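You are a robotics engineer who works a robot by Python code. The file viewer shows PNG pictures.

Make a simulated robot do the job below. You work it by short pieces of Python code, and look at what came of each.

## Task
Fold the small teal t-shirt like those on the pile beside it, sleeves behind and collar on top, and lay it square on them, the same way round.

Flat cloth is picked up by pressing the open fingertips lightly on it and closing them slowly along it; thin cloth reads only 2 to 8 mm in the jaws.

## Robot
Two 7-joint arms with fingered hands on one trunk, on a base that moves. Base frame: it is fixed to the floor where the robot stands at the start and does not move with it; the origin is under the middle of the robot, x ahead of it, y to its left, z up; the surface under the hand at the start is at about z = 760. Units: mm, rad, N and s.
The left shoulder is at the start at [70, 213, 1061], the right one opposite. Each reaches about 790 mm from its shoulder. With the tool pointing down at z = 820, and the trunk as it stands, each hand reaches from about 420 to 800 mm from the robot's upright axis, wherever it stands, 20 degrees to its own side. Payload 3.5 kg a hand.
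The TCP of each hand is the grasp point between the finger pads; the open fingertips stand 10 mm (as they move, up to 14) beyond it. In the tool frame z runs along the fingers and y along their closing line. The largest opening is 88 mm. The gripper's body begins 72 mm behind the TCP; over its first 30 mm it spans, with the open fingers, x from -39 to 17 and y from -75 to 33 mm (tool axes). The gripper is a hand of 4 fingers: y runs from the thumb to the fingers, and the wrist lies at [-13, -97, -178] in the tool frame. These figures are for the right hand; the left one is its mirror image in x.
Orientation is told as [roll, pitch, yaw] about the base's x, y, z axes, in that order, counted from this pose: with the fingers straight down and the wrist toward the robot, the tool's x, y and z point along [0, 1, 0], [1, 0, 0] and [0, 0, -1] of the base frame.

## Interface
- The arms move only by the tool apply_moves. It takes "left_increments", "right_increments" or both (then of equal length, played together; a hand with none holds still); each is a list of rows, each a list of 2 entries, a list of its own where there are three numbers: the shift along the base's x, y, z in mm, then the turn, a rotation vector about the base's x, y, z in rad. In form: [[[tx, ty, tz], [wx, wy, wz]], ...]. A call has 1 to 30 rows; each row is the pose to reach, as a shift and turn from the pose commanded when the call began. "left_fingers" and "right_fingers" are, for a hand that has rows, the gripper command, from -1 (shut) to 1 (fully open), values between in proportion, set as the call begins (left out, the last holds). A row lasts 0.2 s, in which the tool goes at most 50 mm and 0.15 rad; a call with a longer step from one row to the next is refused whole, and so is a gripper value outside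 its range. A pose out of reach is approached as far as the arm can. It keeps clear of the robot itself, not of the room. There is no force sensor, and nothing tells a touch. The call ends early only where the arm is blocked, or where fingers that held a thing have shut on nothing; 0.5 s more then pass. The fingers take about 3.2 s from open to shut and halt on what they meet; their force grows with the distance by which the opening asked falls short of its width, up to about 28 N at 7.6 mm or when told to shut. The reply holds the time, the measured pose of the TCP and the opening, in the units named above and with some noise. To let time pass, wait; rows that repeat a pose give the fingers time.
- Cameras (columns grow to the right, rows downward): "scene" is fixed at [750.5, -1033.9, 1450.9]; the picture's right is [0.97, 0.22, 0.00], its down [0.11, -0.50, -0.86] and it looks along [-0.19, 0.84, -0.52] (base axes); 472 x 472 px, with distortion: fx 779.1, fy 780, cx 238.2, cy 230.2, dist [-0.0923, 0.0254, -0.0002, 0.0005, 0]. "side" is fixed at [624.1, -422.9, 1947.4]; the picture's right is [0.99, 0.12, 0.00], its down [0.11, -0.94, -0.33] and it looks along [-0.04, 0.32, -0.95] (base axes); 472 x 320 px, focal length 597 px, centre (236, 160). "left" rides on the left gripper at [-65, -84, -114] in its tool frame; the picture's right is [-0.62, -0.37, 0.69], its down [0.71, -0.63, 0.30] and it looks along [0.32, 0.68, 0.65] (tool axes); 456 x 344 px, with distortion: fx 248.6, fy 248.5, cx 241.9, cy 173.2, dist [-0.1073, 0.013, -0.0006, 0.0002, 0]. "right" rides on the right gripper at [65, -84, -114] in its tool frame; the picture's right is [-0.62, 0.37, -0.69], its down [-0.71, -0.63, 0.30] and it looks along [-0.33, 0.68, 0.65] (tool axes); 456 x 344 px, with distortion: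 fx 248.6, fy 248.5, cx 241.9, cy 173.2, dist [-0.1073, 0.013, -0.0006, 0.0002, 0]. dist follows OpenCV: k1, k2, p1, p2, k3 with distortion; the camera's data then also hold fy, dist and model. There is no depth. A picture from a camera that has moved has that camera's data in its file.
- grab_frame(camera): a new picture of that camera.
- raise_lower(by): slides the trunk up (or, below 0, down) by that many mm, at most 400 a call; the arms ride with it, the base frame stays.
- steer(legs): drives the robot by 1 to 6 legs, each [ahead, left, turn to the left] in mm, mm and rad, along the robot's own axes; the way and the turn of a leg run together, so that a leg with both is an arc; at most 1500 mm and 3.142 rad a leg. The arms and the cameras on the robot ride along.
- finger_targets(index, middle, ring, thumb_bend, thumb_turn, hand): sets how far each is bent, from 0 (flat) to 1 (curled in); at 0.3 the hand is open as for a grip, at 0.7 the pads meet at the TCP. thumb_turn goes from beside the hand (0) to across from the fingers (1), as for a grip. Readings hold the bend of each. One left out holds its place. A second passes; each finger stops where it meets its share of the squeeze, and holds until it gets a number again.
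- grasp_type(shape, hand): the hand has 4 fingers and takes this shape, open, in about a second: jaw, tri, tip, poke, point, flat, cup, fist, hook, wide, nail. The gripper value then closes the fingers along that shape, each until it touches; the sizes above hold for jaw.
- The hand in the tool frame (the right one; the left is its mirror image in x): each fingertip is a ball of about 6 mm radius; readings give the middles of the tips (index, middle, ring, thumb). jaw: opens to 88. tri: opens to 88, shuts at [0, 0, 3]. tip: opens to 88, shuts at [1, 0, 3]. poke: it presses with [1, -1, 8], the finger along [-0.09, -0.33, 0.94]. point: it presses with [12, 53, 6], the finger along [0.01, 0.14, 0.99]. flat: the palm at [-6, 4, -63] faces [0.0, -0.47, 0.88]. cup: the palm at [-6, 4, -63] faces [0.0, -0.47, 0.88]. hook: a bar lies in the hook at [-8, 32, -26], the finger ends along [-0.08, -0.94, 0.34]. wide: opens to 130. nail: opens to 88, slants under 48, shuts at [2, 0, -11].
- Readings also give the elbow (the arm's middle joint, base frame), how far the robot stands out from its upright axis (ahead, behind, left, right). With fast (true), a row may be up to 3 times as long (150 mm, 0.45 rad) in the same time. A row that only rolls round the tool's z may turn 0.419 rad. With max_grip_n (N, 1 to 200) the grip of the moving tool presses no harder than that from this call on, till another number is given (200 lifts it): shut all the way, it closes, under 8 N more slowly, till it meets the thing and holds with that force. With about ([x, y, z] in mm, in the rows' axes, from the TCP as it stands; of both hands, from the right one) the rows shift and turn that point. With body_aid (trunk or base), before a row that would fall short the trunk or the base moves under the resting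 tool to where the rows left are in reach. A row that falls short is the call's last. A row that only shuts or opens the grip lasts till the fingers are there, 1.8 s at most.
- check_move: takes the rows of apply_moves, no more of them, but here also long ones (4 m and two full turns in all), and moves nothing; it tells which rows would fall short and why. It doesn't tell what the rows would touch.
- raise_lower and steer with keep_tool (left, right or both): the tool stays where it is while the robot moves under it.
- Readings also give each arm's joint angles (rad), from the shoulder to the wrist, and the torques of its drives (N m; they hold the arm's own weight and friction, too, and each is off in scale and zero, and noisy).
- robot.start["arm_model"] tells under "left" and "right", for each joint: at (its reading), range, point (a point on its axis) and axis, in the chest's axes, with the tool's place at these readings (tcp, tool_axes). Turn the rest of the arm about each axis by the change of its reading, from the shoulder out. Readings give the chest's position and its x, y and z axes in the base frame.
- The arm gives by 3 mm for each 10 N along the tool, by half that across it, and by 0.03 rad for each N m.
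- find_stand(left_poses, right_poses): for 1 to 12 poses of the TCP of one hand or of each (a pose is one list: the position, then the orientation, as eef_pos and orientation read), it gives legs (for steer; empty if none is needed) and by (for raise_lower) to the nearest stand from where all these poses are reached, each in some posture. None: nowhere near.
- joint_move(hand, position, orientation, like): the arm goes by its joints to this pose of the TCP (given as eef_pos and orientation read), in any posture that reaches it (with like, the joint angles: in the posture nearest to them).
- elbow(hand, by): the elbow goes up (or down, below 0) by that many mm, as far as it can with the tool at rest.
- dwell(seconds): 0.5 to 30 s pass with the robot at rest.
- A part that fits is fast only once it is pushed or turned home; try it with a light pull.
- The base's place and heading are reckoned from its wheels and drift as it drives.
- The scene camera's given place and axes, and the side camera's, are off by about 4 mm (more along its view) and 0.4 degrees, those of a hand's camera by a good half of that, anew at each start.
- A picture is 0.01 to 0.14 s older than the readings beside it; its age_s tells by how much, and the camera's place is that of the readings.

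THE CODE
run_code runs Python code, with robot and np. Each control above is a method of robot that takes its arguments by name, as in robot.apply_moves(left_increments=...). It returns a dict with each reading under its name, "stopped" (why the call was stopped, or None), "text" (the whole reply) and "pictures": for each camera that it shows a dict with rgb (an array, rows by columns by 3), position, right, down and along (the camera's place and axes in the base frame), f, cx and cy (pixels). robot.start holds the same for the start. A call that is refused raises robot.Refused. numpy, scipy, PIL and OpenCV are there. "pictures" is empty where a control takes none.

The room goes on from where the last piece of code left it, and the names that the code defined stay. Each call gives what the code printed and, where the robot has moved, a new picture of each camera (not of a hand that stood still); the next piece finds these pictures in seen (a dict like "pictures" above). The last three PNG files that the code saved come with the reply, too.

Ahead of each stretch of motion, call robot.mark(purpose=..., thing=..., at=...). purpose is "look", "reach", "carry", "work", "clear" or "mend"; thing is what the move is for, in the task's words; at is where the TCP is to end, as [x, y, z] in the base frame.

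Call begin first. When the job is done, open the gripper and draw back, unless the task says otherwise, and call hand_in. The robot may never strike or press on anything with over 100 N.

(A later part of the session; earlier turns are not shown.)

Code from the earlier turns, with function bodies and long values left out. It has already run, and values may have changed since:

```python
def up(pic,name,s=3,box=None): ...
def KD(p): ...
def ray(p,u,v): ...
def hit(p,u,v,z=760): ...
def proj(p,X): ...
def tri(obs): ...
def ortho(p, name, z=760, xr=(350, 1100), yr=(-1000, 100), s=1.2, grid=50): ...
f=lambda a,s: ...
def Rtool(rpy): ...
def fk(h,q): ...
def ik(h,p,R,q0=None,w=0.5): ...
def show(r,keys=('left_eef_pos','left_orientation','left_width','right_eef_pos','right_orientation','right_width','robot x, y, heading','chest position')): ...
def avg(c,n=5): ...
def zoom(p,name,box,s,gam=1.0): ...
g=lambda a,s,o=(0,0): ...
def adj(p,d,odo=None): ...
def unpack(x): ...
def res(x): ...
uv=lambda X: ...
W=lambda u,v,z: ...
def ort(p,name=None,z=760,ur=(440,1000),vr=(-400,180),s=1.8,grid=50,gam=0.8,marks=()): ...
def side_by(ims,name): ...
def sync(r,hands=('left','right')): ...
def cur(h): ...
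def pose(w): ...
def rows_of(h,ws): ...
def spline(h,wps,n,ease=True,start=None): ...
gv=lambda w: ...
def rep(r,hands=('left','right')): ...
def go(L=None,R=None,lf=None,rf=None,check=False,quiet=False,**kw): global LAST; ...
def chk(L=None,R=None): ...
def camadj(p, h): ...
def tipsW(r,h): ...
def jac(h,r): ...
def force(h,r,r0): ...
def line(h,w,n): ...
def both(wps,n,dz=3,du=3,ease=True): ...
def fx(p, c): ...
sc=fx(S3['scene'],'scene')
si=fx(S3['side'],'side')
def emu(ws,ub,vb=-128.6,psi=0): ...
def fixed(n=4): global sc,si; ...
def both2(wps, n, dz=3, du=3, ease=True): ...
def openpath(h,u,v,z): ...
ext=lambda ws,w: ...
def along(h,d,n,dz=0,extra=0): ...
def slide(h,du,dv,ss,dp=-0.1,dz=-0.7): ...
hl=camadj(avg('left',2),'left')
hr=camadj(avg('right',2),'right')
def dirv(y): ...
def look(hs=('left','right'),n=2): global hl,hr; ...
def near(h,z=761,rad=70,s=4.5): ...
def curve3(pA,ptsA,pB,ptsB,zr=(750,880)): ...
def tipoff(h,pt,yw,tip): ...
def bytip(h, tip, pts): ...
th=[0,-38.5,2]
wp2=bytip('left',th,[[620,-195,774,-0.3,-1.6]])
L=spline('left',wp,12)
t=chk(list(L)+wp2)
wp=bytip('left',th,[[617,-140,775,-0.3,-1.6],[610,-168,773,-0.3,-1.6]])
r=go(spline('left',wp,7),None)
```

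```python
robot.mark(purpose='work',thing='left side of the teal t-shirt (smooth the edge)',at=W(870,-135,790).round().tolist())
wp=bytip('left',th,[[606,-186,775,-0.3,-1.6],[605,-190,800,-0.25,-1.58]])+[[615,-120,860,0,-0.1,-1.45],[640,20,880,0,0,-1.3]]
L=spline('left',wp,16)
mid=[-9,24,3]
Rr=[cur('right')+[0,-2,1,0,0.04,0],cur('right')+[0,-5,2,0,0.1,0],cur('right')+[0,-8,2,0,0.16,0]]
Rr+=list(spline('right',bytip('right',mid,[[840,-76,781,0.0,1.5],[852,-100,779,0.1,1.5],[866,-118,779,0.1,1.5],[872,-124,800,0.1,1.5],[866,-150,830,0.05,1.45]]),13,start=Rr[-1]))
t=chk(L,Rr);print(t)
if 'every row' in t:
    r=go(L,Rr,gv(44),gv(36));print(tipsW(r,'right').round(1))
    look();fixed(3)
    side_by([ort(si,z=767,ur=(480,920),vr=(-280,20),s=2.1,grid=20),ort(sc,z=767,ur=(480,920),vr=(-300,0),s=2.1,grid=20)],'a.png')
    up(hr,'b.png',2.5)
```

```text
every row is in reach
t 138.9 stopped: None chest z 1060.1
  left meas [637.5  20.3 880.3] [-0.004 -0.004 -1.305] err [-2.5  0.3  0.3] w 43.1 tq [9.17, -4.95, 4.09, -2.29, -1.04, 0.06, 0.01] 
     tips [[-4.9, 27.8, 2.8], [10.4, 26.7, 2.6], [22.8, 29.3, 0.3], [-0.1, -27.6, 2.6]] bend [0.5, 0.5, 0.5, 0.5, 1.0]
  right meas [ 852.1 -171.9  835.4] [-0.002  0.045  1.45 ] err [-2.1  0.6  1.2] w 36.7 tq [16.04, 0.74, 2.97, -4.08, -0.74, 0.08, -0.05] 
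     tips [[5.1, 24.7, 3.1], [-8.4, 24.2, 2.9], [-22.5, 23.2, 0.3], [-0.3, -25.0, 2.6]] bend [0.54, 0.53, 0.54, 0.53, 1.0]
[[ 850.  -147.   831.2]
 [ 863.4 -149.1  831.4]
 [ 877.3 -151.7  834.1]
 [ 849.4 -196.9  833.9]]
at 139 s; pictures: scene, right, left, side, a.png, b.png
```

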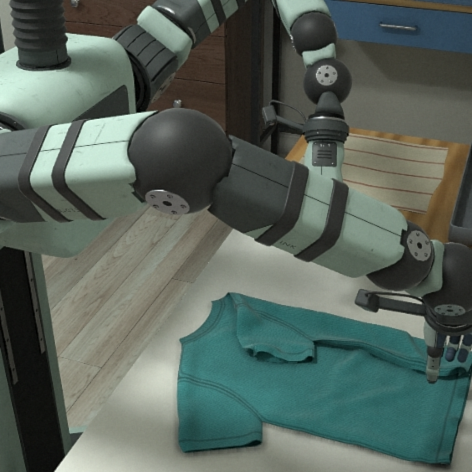

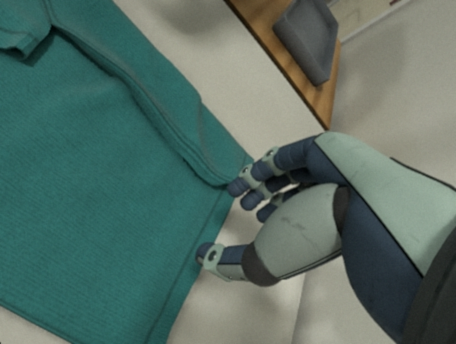

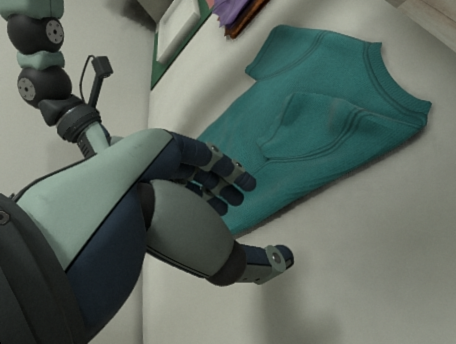

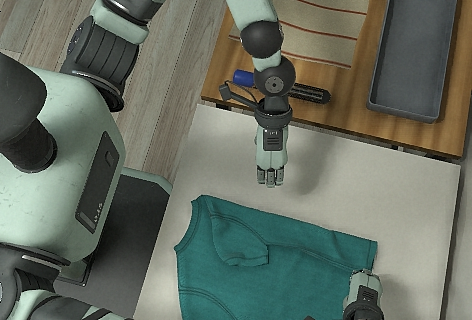

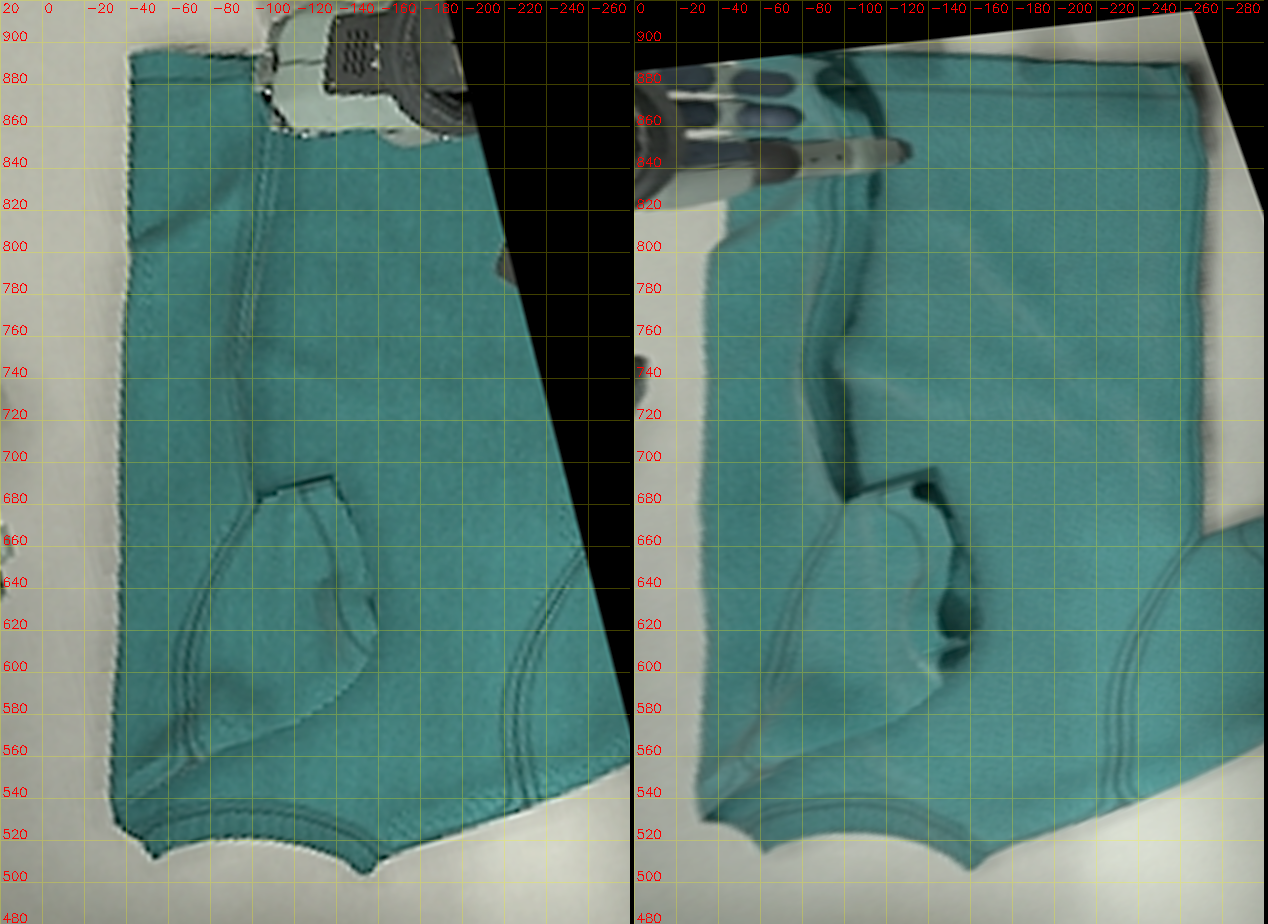

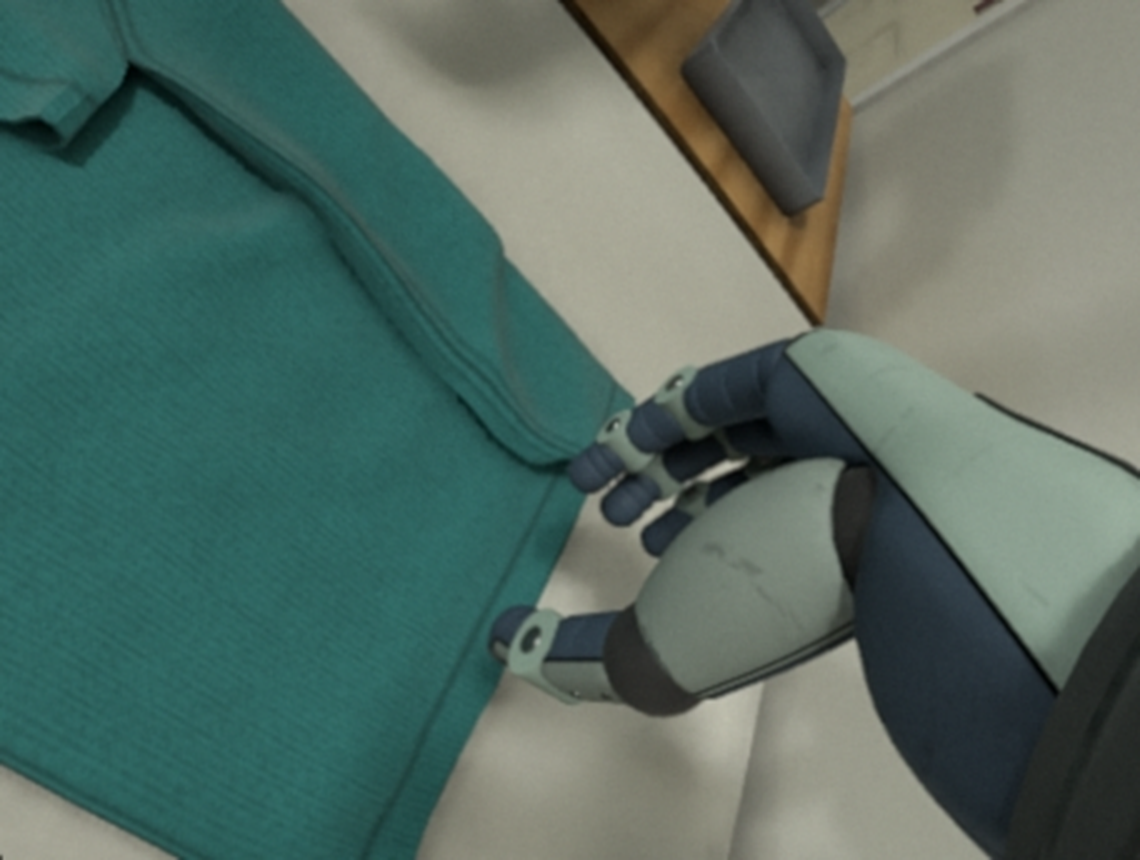

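```python
yr=1.46
n=18
Rr=list(spline('right',[[760,-230,860,0,0.02,1.45],[640,-295,835,0,-0.02,yr],[607,-301,790,0,-0.025,yr]],13));Rr+= [Rr[-1]]*5
L=[cur('left')]*2+list(spline('left',[[740,-20,900,0,0,-1.2],[830,-150,870,0,0.1,-1.25],[820,-262,815,0,0.15,-1.35]],16))
t=chk(L,Rr);print(t)
if 'every row' in t:
    robot.mark(purpose='reach',thing='right sleeve and side edge of the teal t-shirt',at=W(607,-301,770).round().tolist())
    r0_=r=go(L,Rr,gv(44),gv(50))
    look();fixed(2)
    side_by([near('right',z=764),near('left',z=761)],'a.png');print(tipsW(r,'right').round(1))
    up(hr,'b.png',2.5)
```

```text
every row is in reach
t 143.7 stopped: None chest z 1061.2
  left meas [ 817.9 -261.7  816.1] [ 0.002  0.152 -1.35 ] err [-2.1  0.3  1.1] w 43.1 tq [16.74, 3.45, 2.57, -4.32, -0.7, 0.3, 0.04] 
     tips [[-4.9, 27.8, 2.8], [10.4, 26.7, 2.6], [22.8, 29.3, 0.3], [-0.1, -27.6, 2.6]] bend [0.5, 0.5, 0.5, 0.5, 1.0]
  right meas [ 604.7 -300.8  790.8] [ 0.005 -0.029  1.461] err [-2.3  0.2  0.8] w 49.0 tq [9.0, -4.44, 2.96, -0.56, -0.83, -0.21, -0.05] 
     tips [[5.5, 30.6, 2.5], [-9.2, 31.3, 2.3], [-22.4, 31.5, 0.4], [0.7, -32.1, 1.6]] bend [0.48, 0.47, 0.47, 0.48, 1.0]
[[ 602.5 -269.8  789.2]
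 [ 617.2 -270.7  789.4]
 [ 630.4 -272.   791.2]
 [ 600.4 -332.6  788.3]]
at 144 s; pictures: scene, right, left, side, a.png, b.png
```

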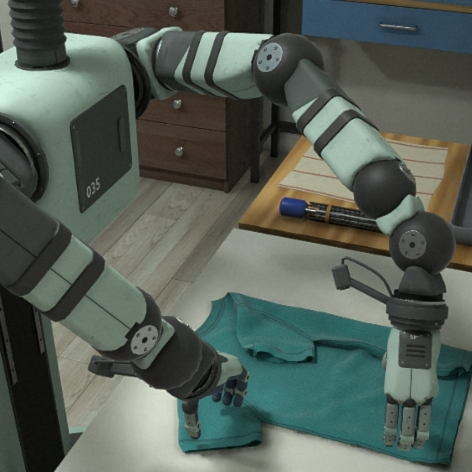

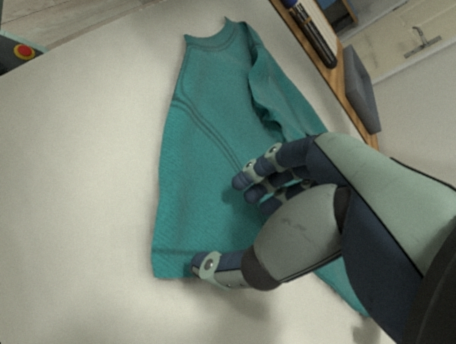

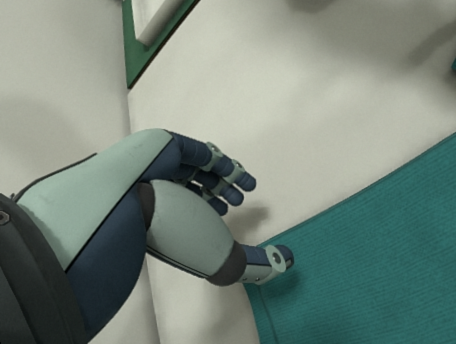

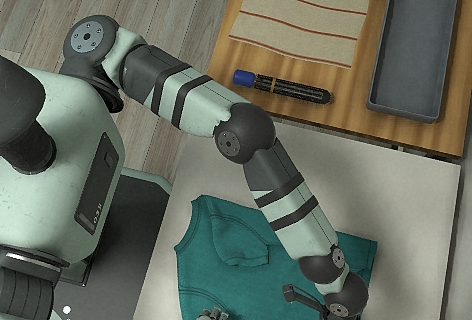

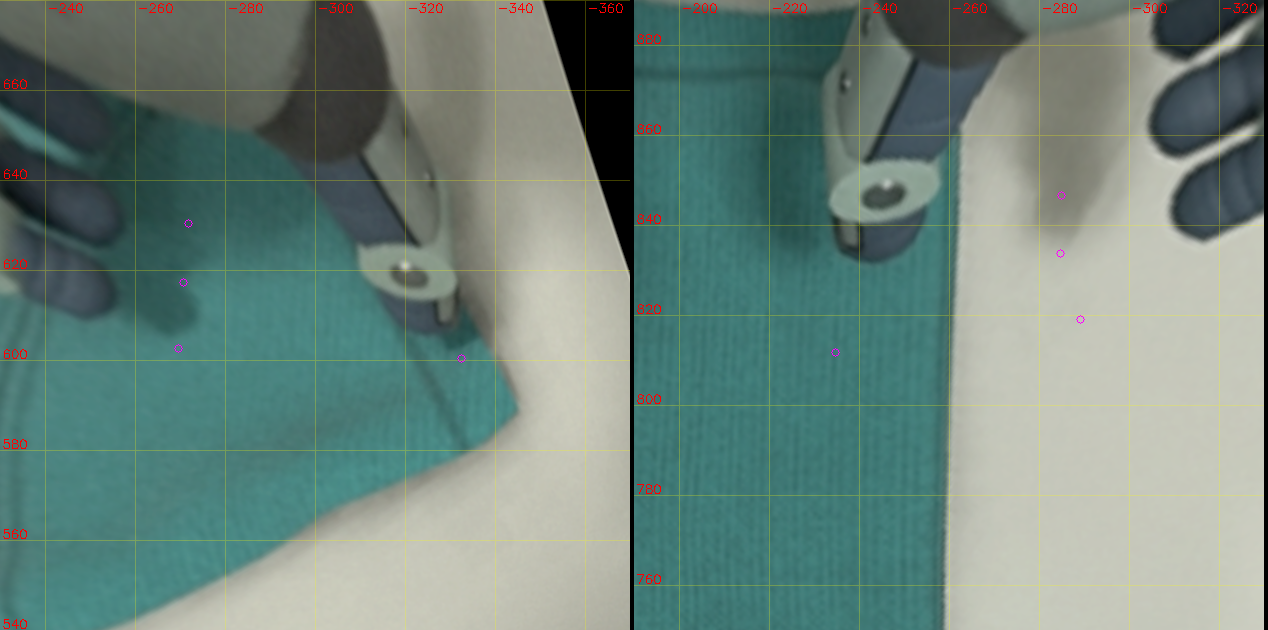

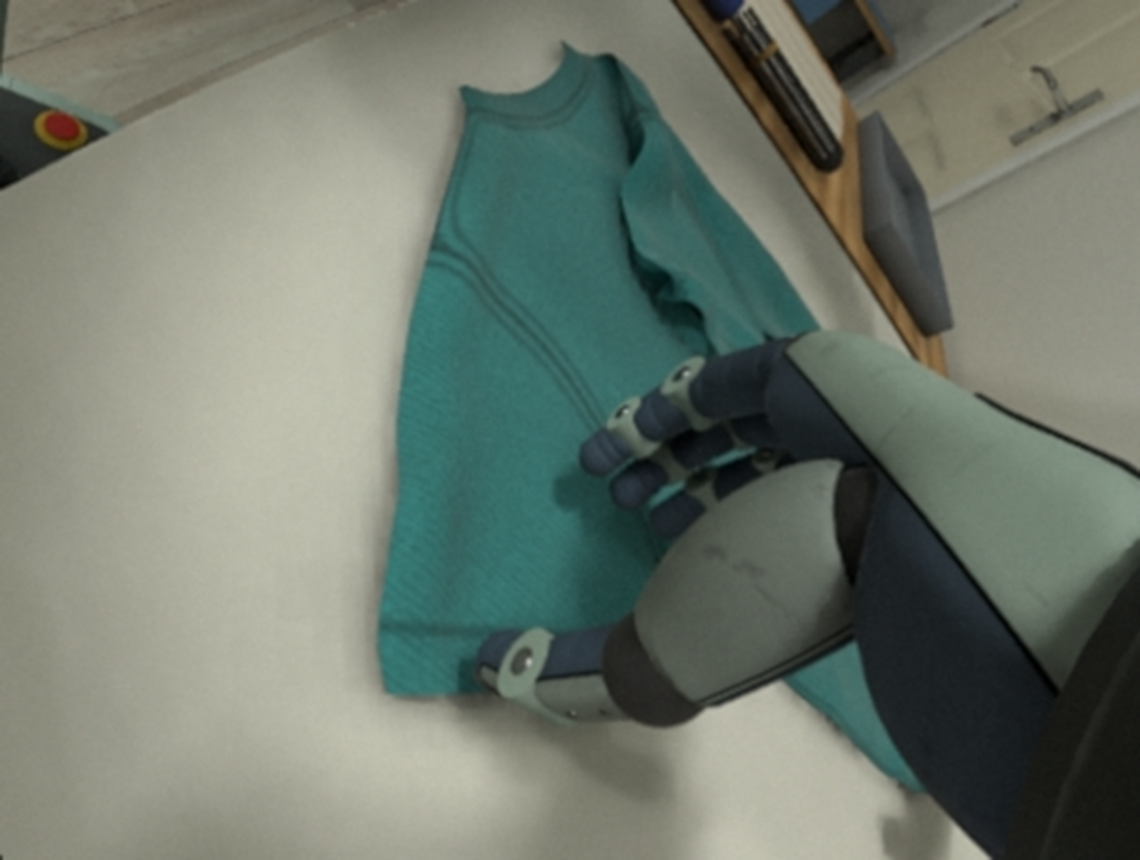

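```python
r=go(None,spline('right',[[604,-297,778,0,-0.025,yr],[604,-297,767.5,0,-0.025,yr]],5))
print(force('right',r,r0_).round(1),tipsW(r,'right').round(1).tolist())
```

```text
t 145.0 stopped: None chest z 1061.6
  right meas [ 601.3 -296.3  771.6] [ 0.002 -0.028  1.46 ] err [-2.7  0.7  4.1] w 49.3 tq [7.68, -4.34, 1.64, -0.26, -0.01, 0.09, -0.03] 
     tips [[5.5, 30.6, 2.5], [-9.2, 31.3, 2.3], [-22.4, 31.5, 0.4], [0.7, -32.1, 1.6]] bend [0.48, 0.47, 0.47, 0.48, 1.0]
[0.3 0.  5.8] [[599.3, -265.3, 770.0], [613.9, -266.2, 770.2], [627.1, -267.5, 772.0], [597.1, -328.1, 769.1]]
at 145 s; pictures: scene, right, side
```

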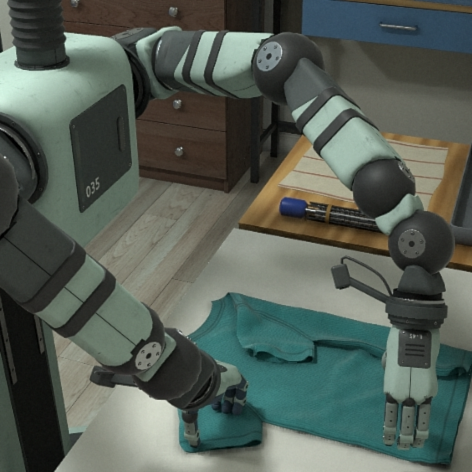

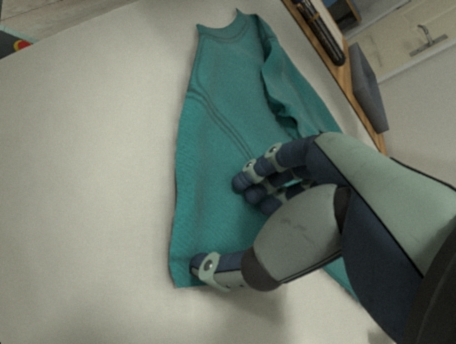

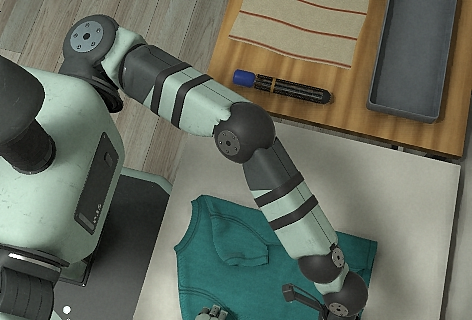

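```python
Rr=[w+np.array([0,0,-0.2,0,0.015,0]) for w in along('right',21,9,extra=2)]
r=go(None,Rr,None,-1)
look();fixed(3)
side_by([ort(si,z=763,ur=(480,920),vr=(-280,20),s=2.1,grid=20),ort(sc,z=761,ur=(480,920),vr=(-320,-20),s=2.1,grid=20)],'a.png')
zoom(hr,'b.png',(110,120,330,340),3,0.7);
```

```text
t 147.7 stopped: None chest z 1061.4
  right meas [ 605.  -275.1  771.9] [-0.006 -0.014  1.462] err [-1.4  1.1  4.6] w 0.0 tq [7.11, -3.87, 1.78, -0.74, -0.01, 0.2, -0.04] 
     tips [[4.6, -0.7, 2.1], [-8.6, -1.4, 3.9], [-23.8, -2.1, 0.7], [-0.8, -12.0, 3.1]] bend [0.71, 0.72, 0.72, 0.68, 1.0]
at 148 s; pictures: scene, right, side, a.png, b.png
```

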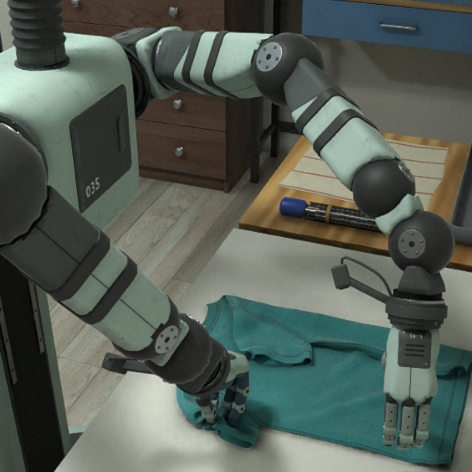

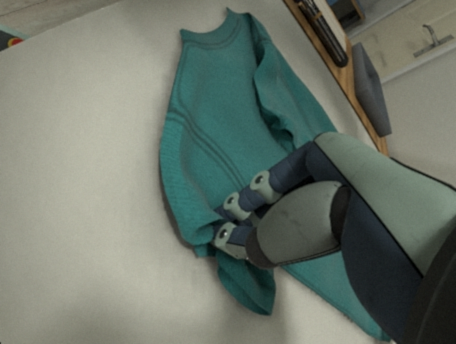

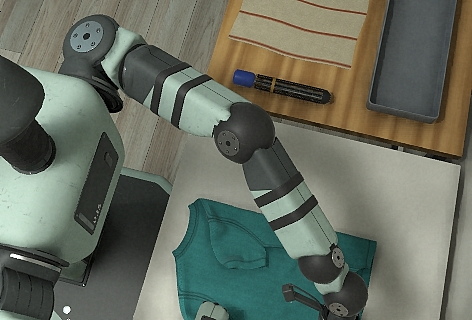

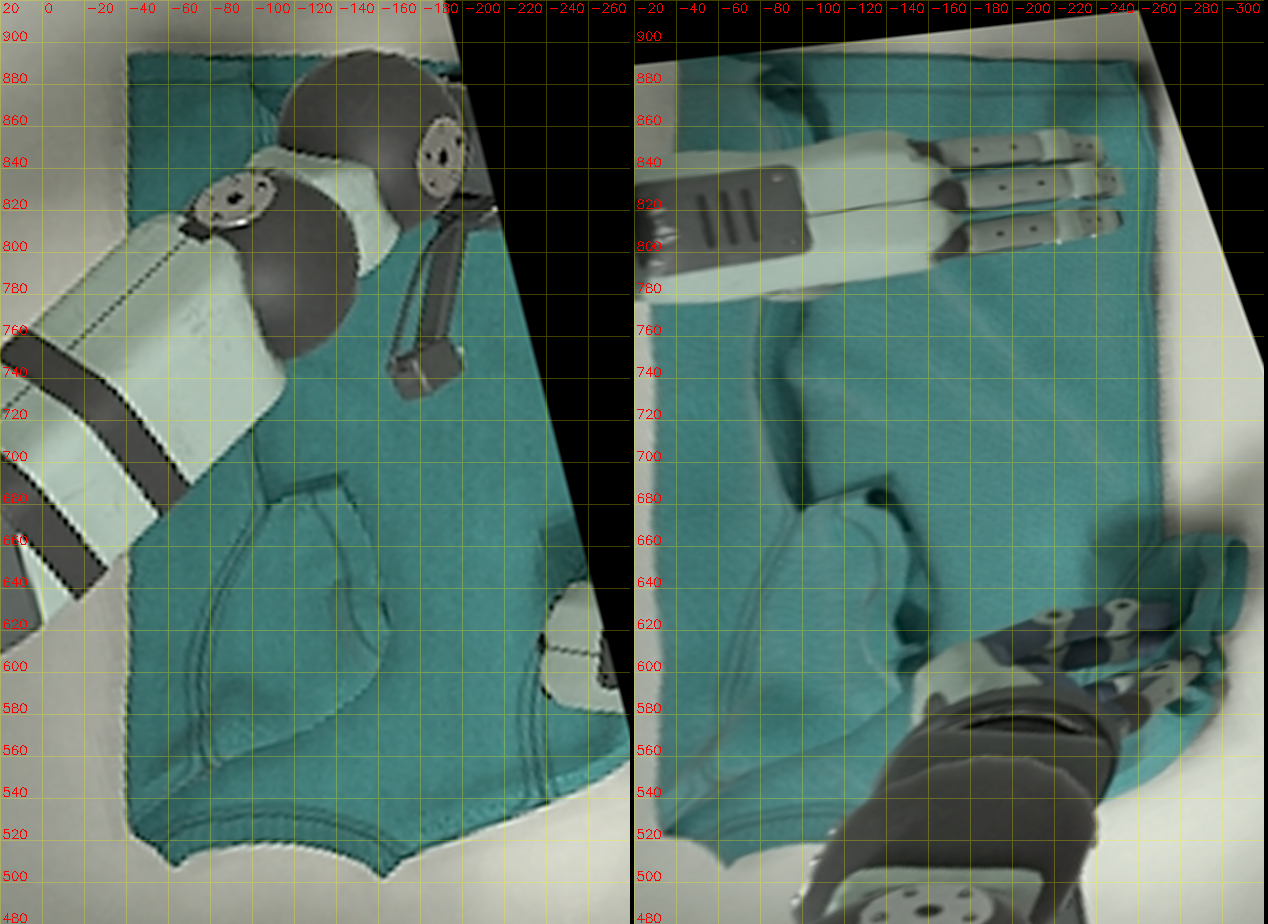

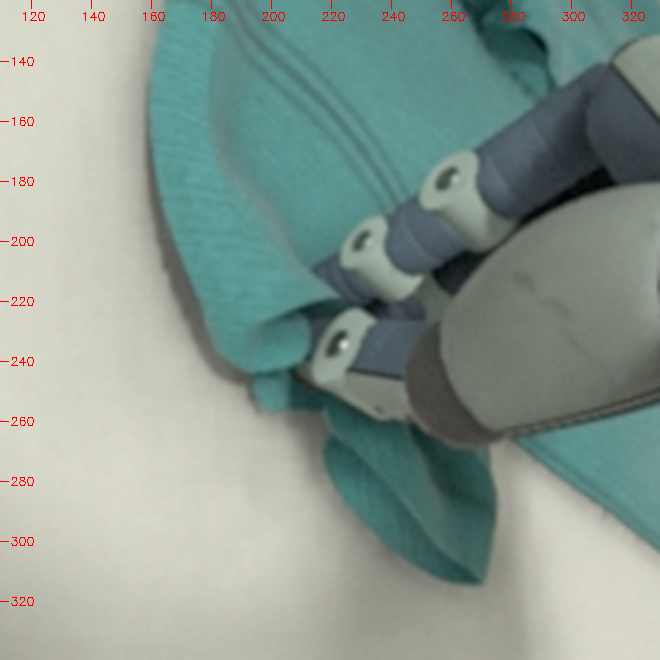

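```python
robot.mark(purpose='work',thing='right side of the teal t-shirt (fold it in)',at=W(606,-165,785).round().tolist())
Rr=spline('right',[[607,-270,801,0,0,1.48],[607,-248,832,0,0,1.5],[607,-210,849,0,0.05,1.54]],8)
t=chk(None,Rr);print(t)
if 'every row' in t:
    r=go(None,Rr)
    look();fixed(3)
    up(hl,'a.png',2.5);zoom(sc,'b.png',(170,270,472,472),4,0.7)
```

```text
every row is in reach
t 149.8 stopped: None chest z 1061.2
  right meas [ 604.8 -209.4  850.5] [0.    0.047 1.539] err [-2.2  0.6  1.5] w 0.0 tq [9.98, -0.95, 2.66, -1.67, -0.73, 0.03, -0.03] 
     tips [[5.5, -2.6, 1.9], [-8.6, -1.4, 3.9], [-23.8, -2.1, 0.7], [-1.3, -9.7, 3.7]] bend [0.72, 0.72, 0.72, 0.68, 1.0]
at 150 s; pictures: scene, right, side, a.png, b.png
```

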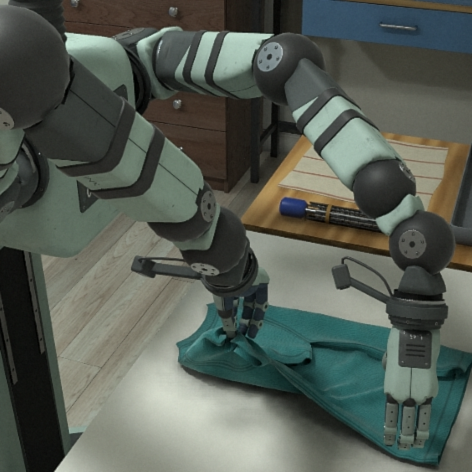

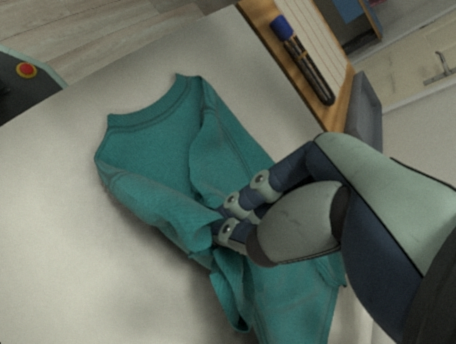

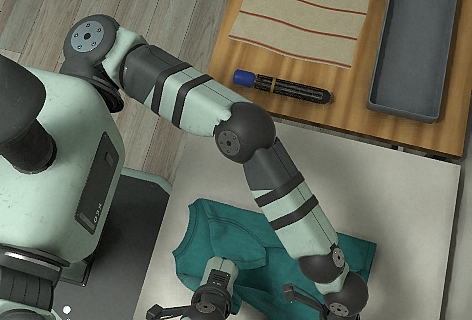

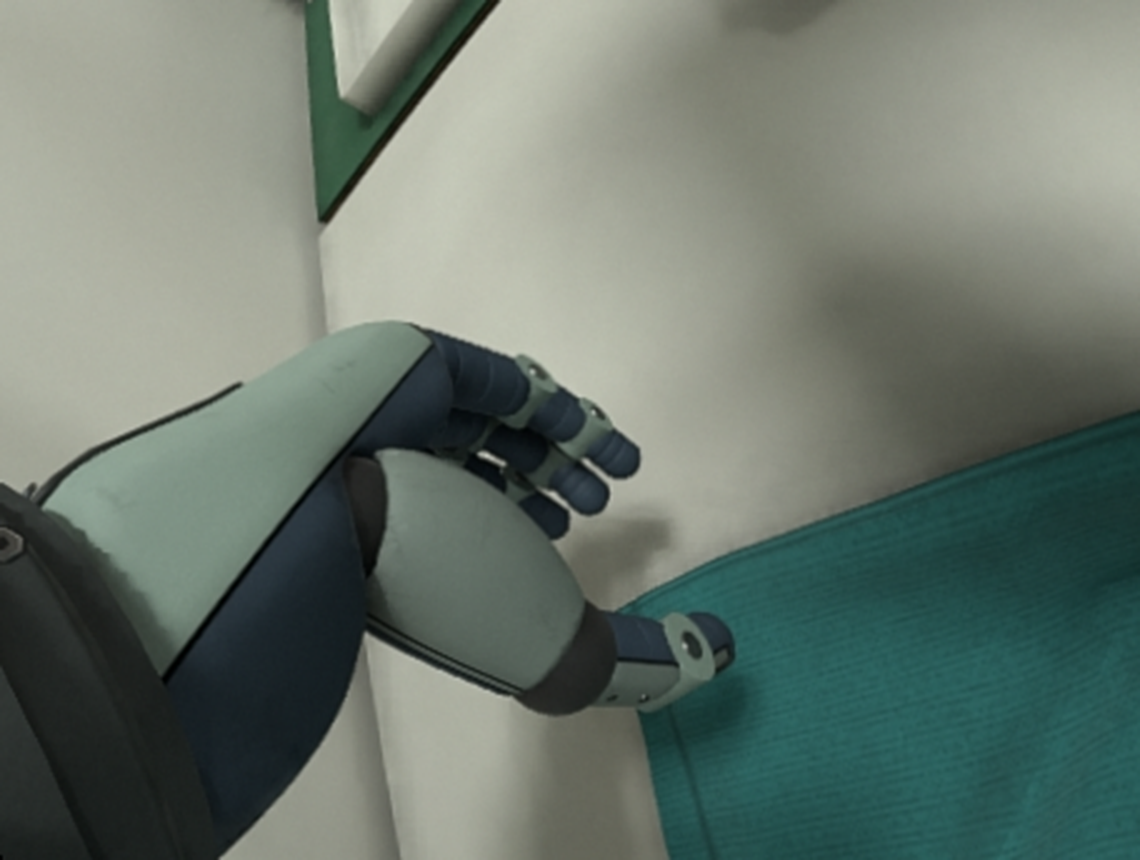

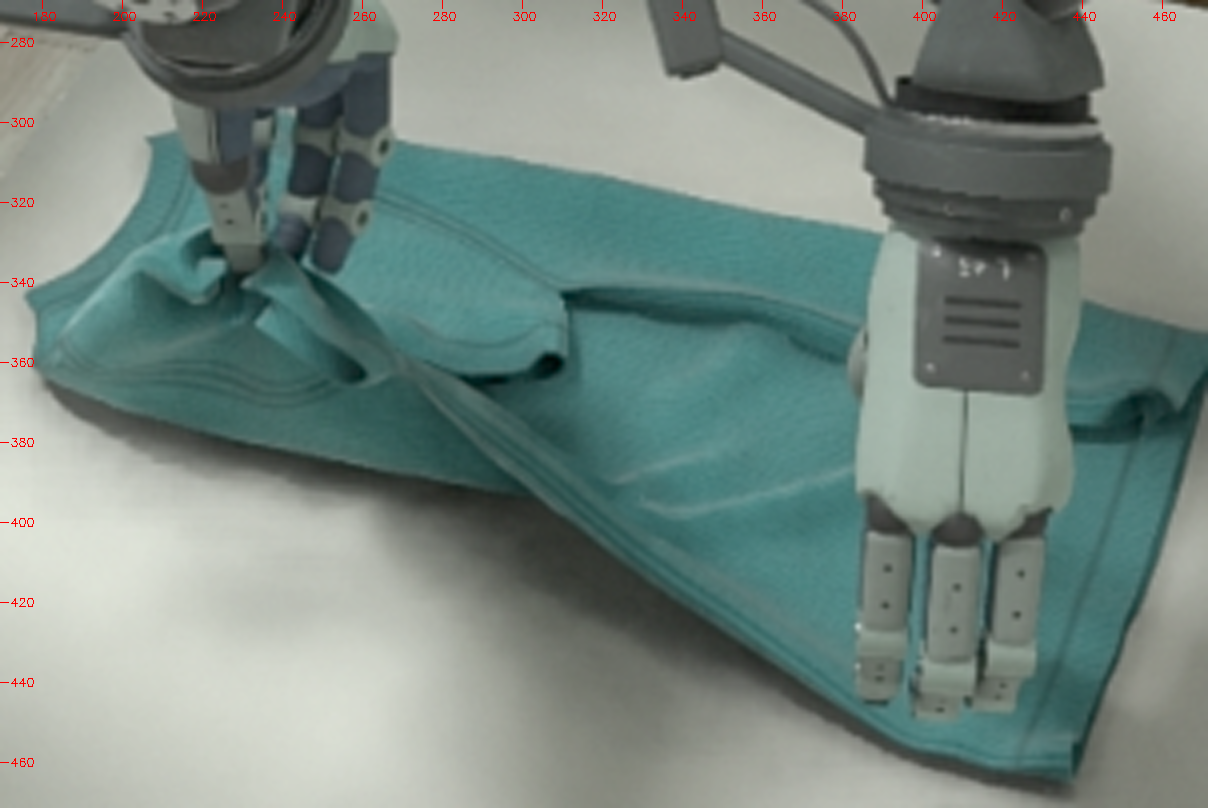

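```python
eL=[g(p,2.5) for p in ((1140,411),(1000,456),(850,507),(730,551),(620,607))]
eS=[g(p,4,(170,270)) for p in ((500,455),(580,515),(660,575),(740,632),(820,690),(900,742),(1000,765))]
print(curve3(sc,eS,hl,eL).round(1))
```

```text
[[ 694.7 -237.4  809.5   54.9]
 [ 720.6 -237.6  793.5    0.6]
 [ 748.2 -246.1  785.5    0.6]
 [ 775.1 -253.6  778.     0.3]
 [ 801.4 -260.2  769.5    0.5]
 [ 827.  -265.4  762.     0.6]
 [ 856.2 -266.4  764.     0.5]]
at 150 s; pictures: none, as the robot has not moved
```

```python
pt,yw=0.27,-1.42
L=spline('left',[[775,-256,800,0,0.23,-1.38],[753,-250,778,0,pt,yw],[753,-232,777,0,pt,yw],[758,-212,779,0,pt,yw]],12)
Rr=line('right',[607,-210,856,0,0.05,1.54],4);Rr+=[Rr[-1]]*8
t=chk(L,Rr);print(t)
if 'every row' in t:
    robot.mark(purpose='reach',thing='right side edge of the teal t-shirt',at=W(815,-225,793).round().tolist())
    r=go(L,Rr);print(tipsW(r,'left').round(1))
    look(('left',));fixed(3)
    up(hl,'a.png',2.5);zoom(sc,'b.png',(220,290,472,472),4.5,0.7)
```

```text
every row is in reach
t 152.7 stopped: None chest z 1061.1
  left meas [ 755.2 -211.4  780. ] [-0.002  0.267 -1.42 ] err [-2.8  0.6  1. ] w 43.1 tq [15.7, 2.88, 2.92, -3.95, -0.7, 0.16, -0.03] 
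     tips [[-4.9, 27.8, 2.8], [10.4, 26.7, 2.6], [22.8, 29.3, 0.3], [-0.1, -27.6, 2.6]] bend [0.5, 0.5, 0.5, 0.5, 1.0]
  right meas [ 605.  -209.8  857.2] [-0.     0.045  1.539] err [-2.   0.2  1.2] w 0.0 tq [9.68, -1.4, 3.0, -1.9, -0.78, -0.04, -0.04] 
     tips [[5.5, -2.6, 1.9], [-8.6, -1.4, 3.9], [-23.8, -2.1, 0.7], [-1.3, -9.7, 3.7]] bend [0.72, 0.72, 0.72, 0.68, 1.0]
[[ 754.3 -238.   770. ]
 [ 769.2 -234.7  770.4]
 [ 782.  -235.9  771.9]
 [ 751.  -184.5  784.8]]
at 153 s; pictures: scene, right, left, side, a.png, b.png
```

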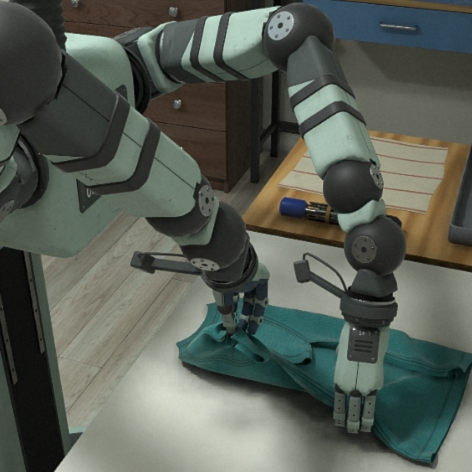

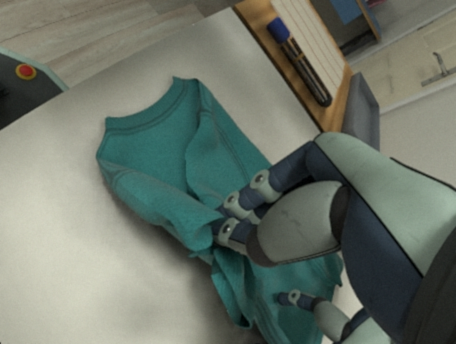

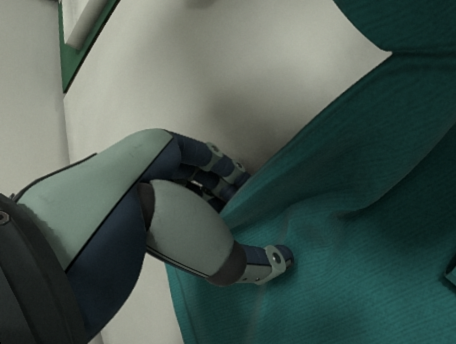

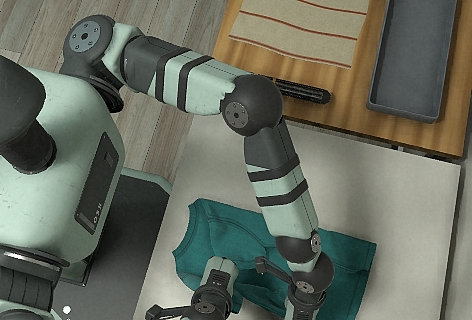

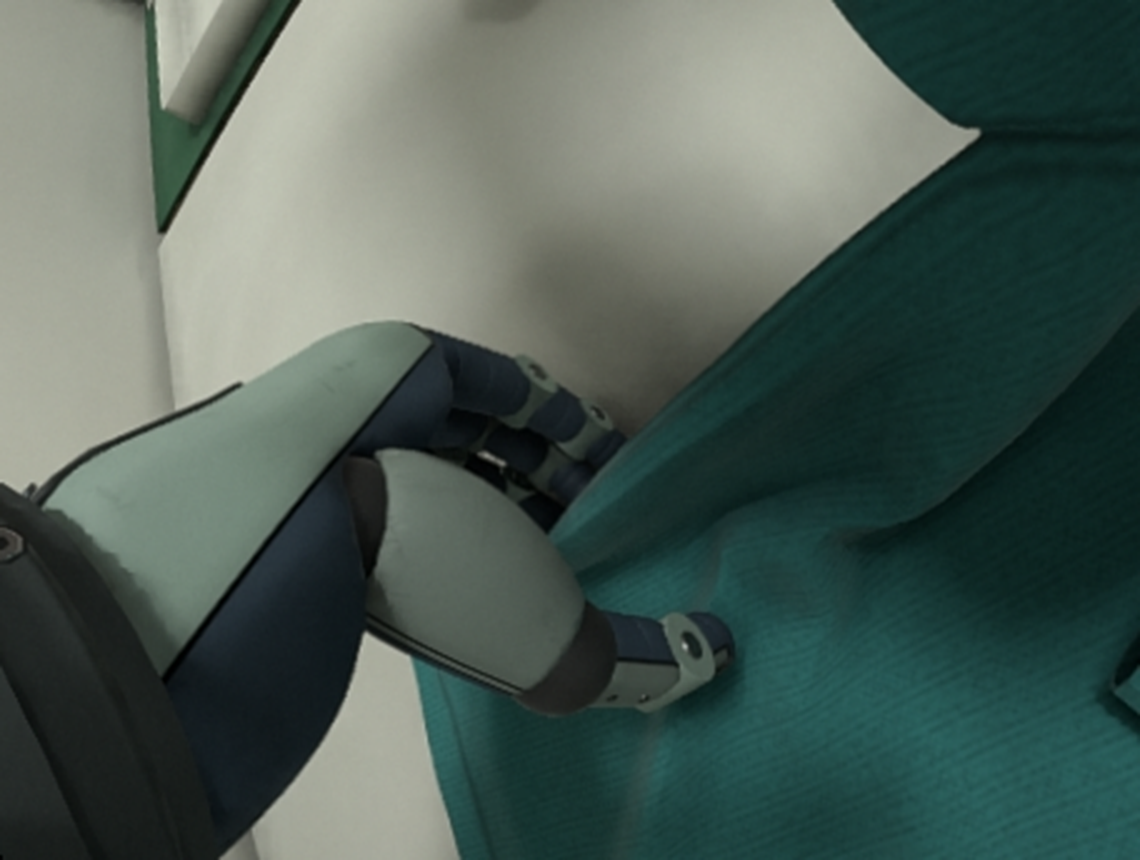

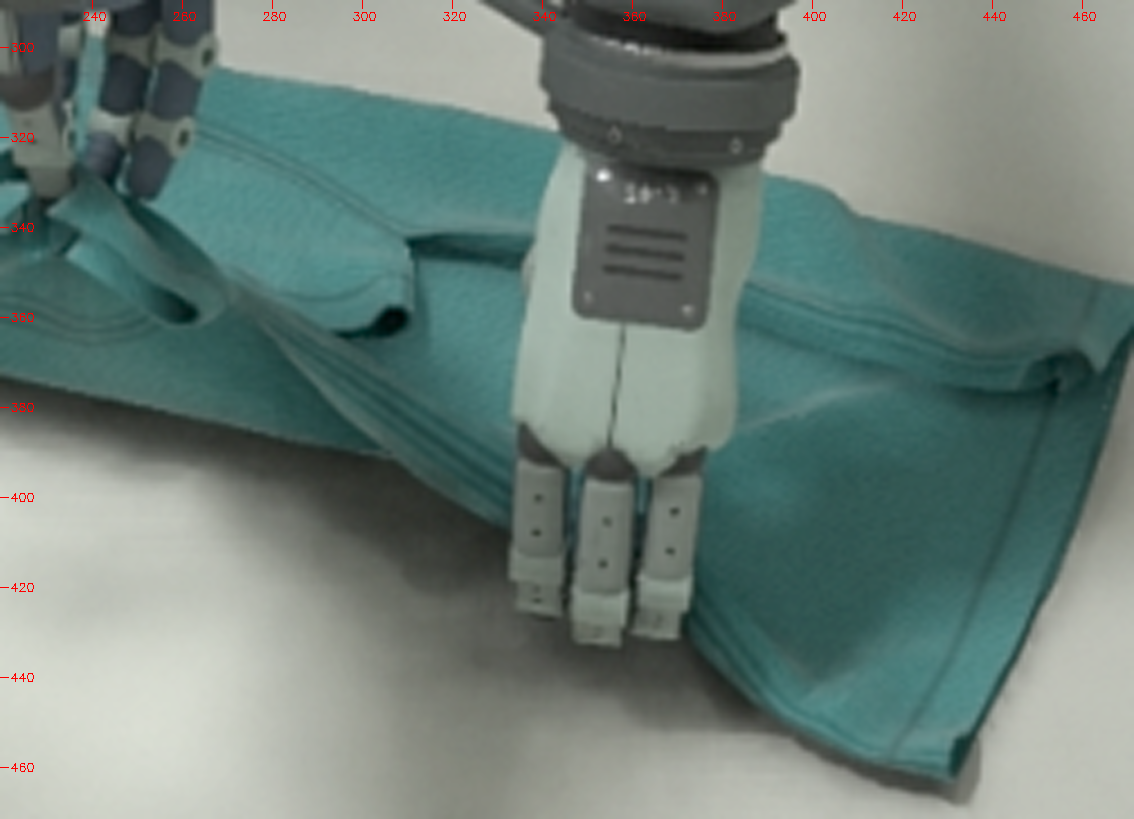

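```python
L=spline('left',[[760,-201,781,0,pt,yw],[775,-197,786,0,pt,yw]],4)
r=go(L,None);print(tipsW(r,'left').round(1))
look(('left',));fixed(3)
zoom(hl,'a.png',(130,80,400,344),3.5,0.6);zoom(sc,'b.png',(290,330,472,472),5,0.7);
```

```text
t 153.8 stopped: None chest z 1061.2
  left meas [ 772.7 -196.6  787.1] [-0.002  0.267 -1.42 ] err [-2.3  0.4  1.1] w 43.1 tq [15.37, 2.69, 2.9, -3.9, -0.66, 0.09, -0.02] 
     tips [[-4.9, 27.8, 2.8], [10.4, 26.7, 2.6], [22.8, 29.3, 0.3], [-0.1, -27.6, 2.6]] bend [0.5, 0.5, 0.5, 0.5, 1.0]
[[ 771.8 -223.1  777.1]
 [ 786.7 -219.8  777.5]
 [ 799.5 -221.   779. ]
 [ 768.5 -169.6  791.9]]
at 154 s; pictures: scene, left, side, a.png, b.png
```

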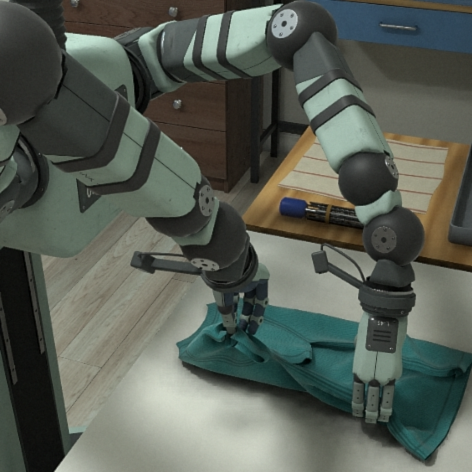

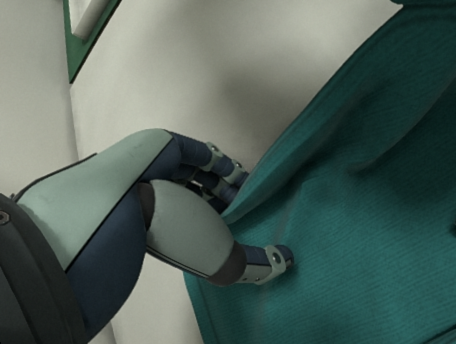

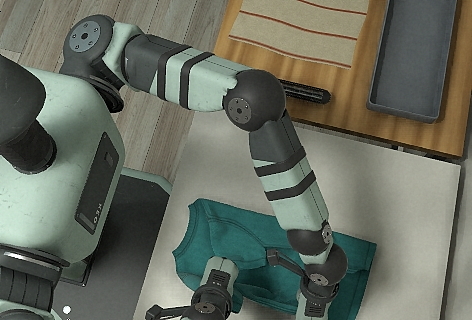

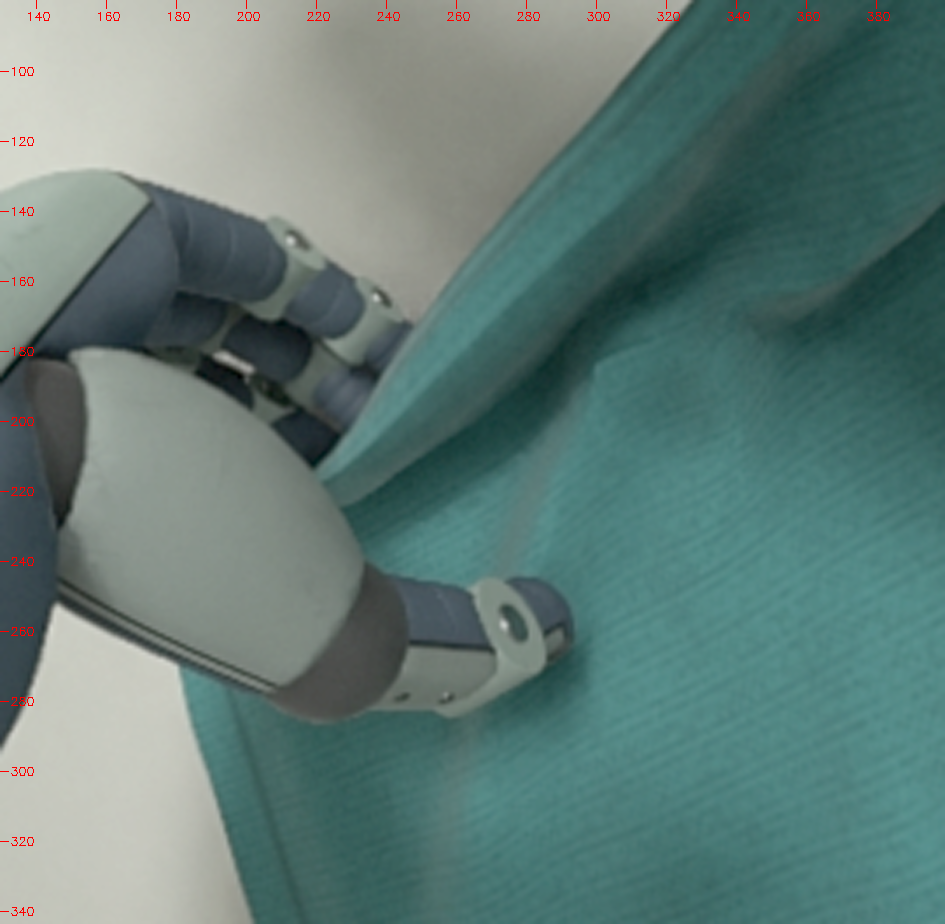

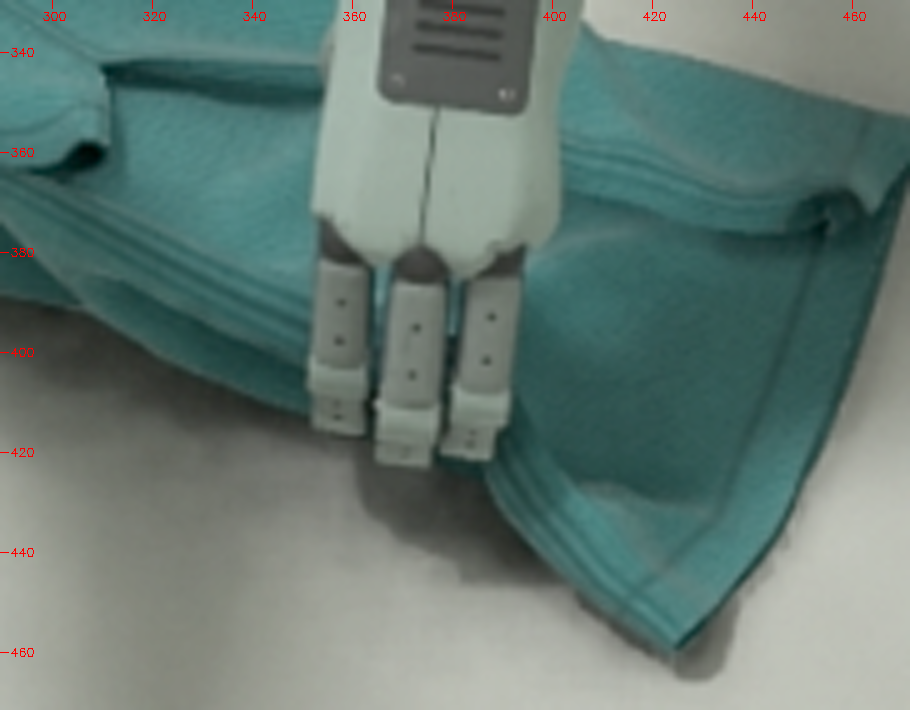

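```python
L=line('left',[797,-218,779,0,0.2,-1.44],8)+[[797,-218,779,0,0.2,-1.44]]*2
r=go(L,None,-1);print(tipsW(r,'left').round(1))
look(('left',));fixed(3)
zoom(hl,'a.png',(130,80,400,344),3.5,0.6);zoom(sc,'b.png',(290,330,472,472),5,0.7);
```

```text
t 156.5 stopped: None chest z 1061.2
  left meas [ 794.6 -217.9  780.6] [ 0.003  0.197 -1.437] err [-2.4  0.1  1.6] w 0.0 tq [14.88, 1.94, 2.19, -4.24, -0.59, 0.34, 0.03] 
     tips [[-6.7, 2.2, 4.0], [9.2, -0.2, 4.8], [21.8, -2.1, 0.2], [-1.0, -9.7, 3.9]] bend [0.7, 0.71, 0.72, 0.7, 1.0]
[[ 788.1 -220.2  776.2]
 [ 803.6 -215.6  776. ]
 [ 815.9 -212.9  780.9]
 [ 792.2 -207.9  778.7]]
at 157 s; pictures: scene, left, side, a.png, b.png
```

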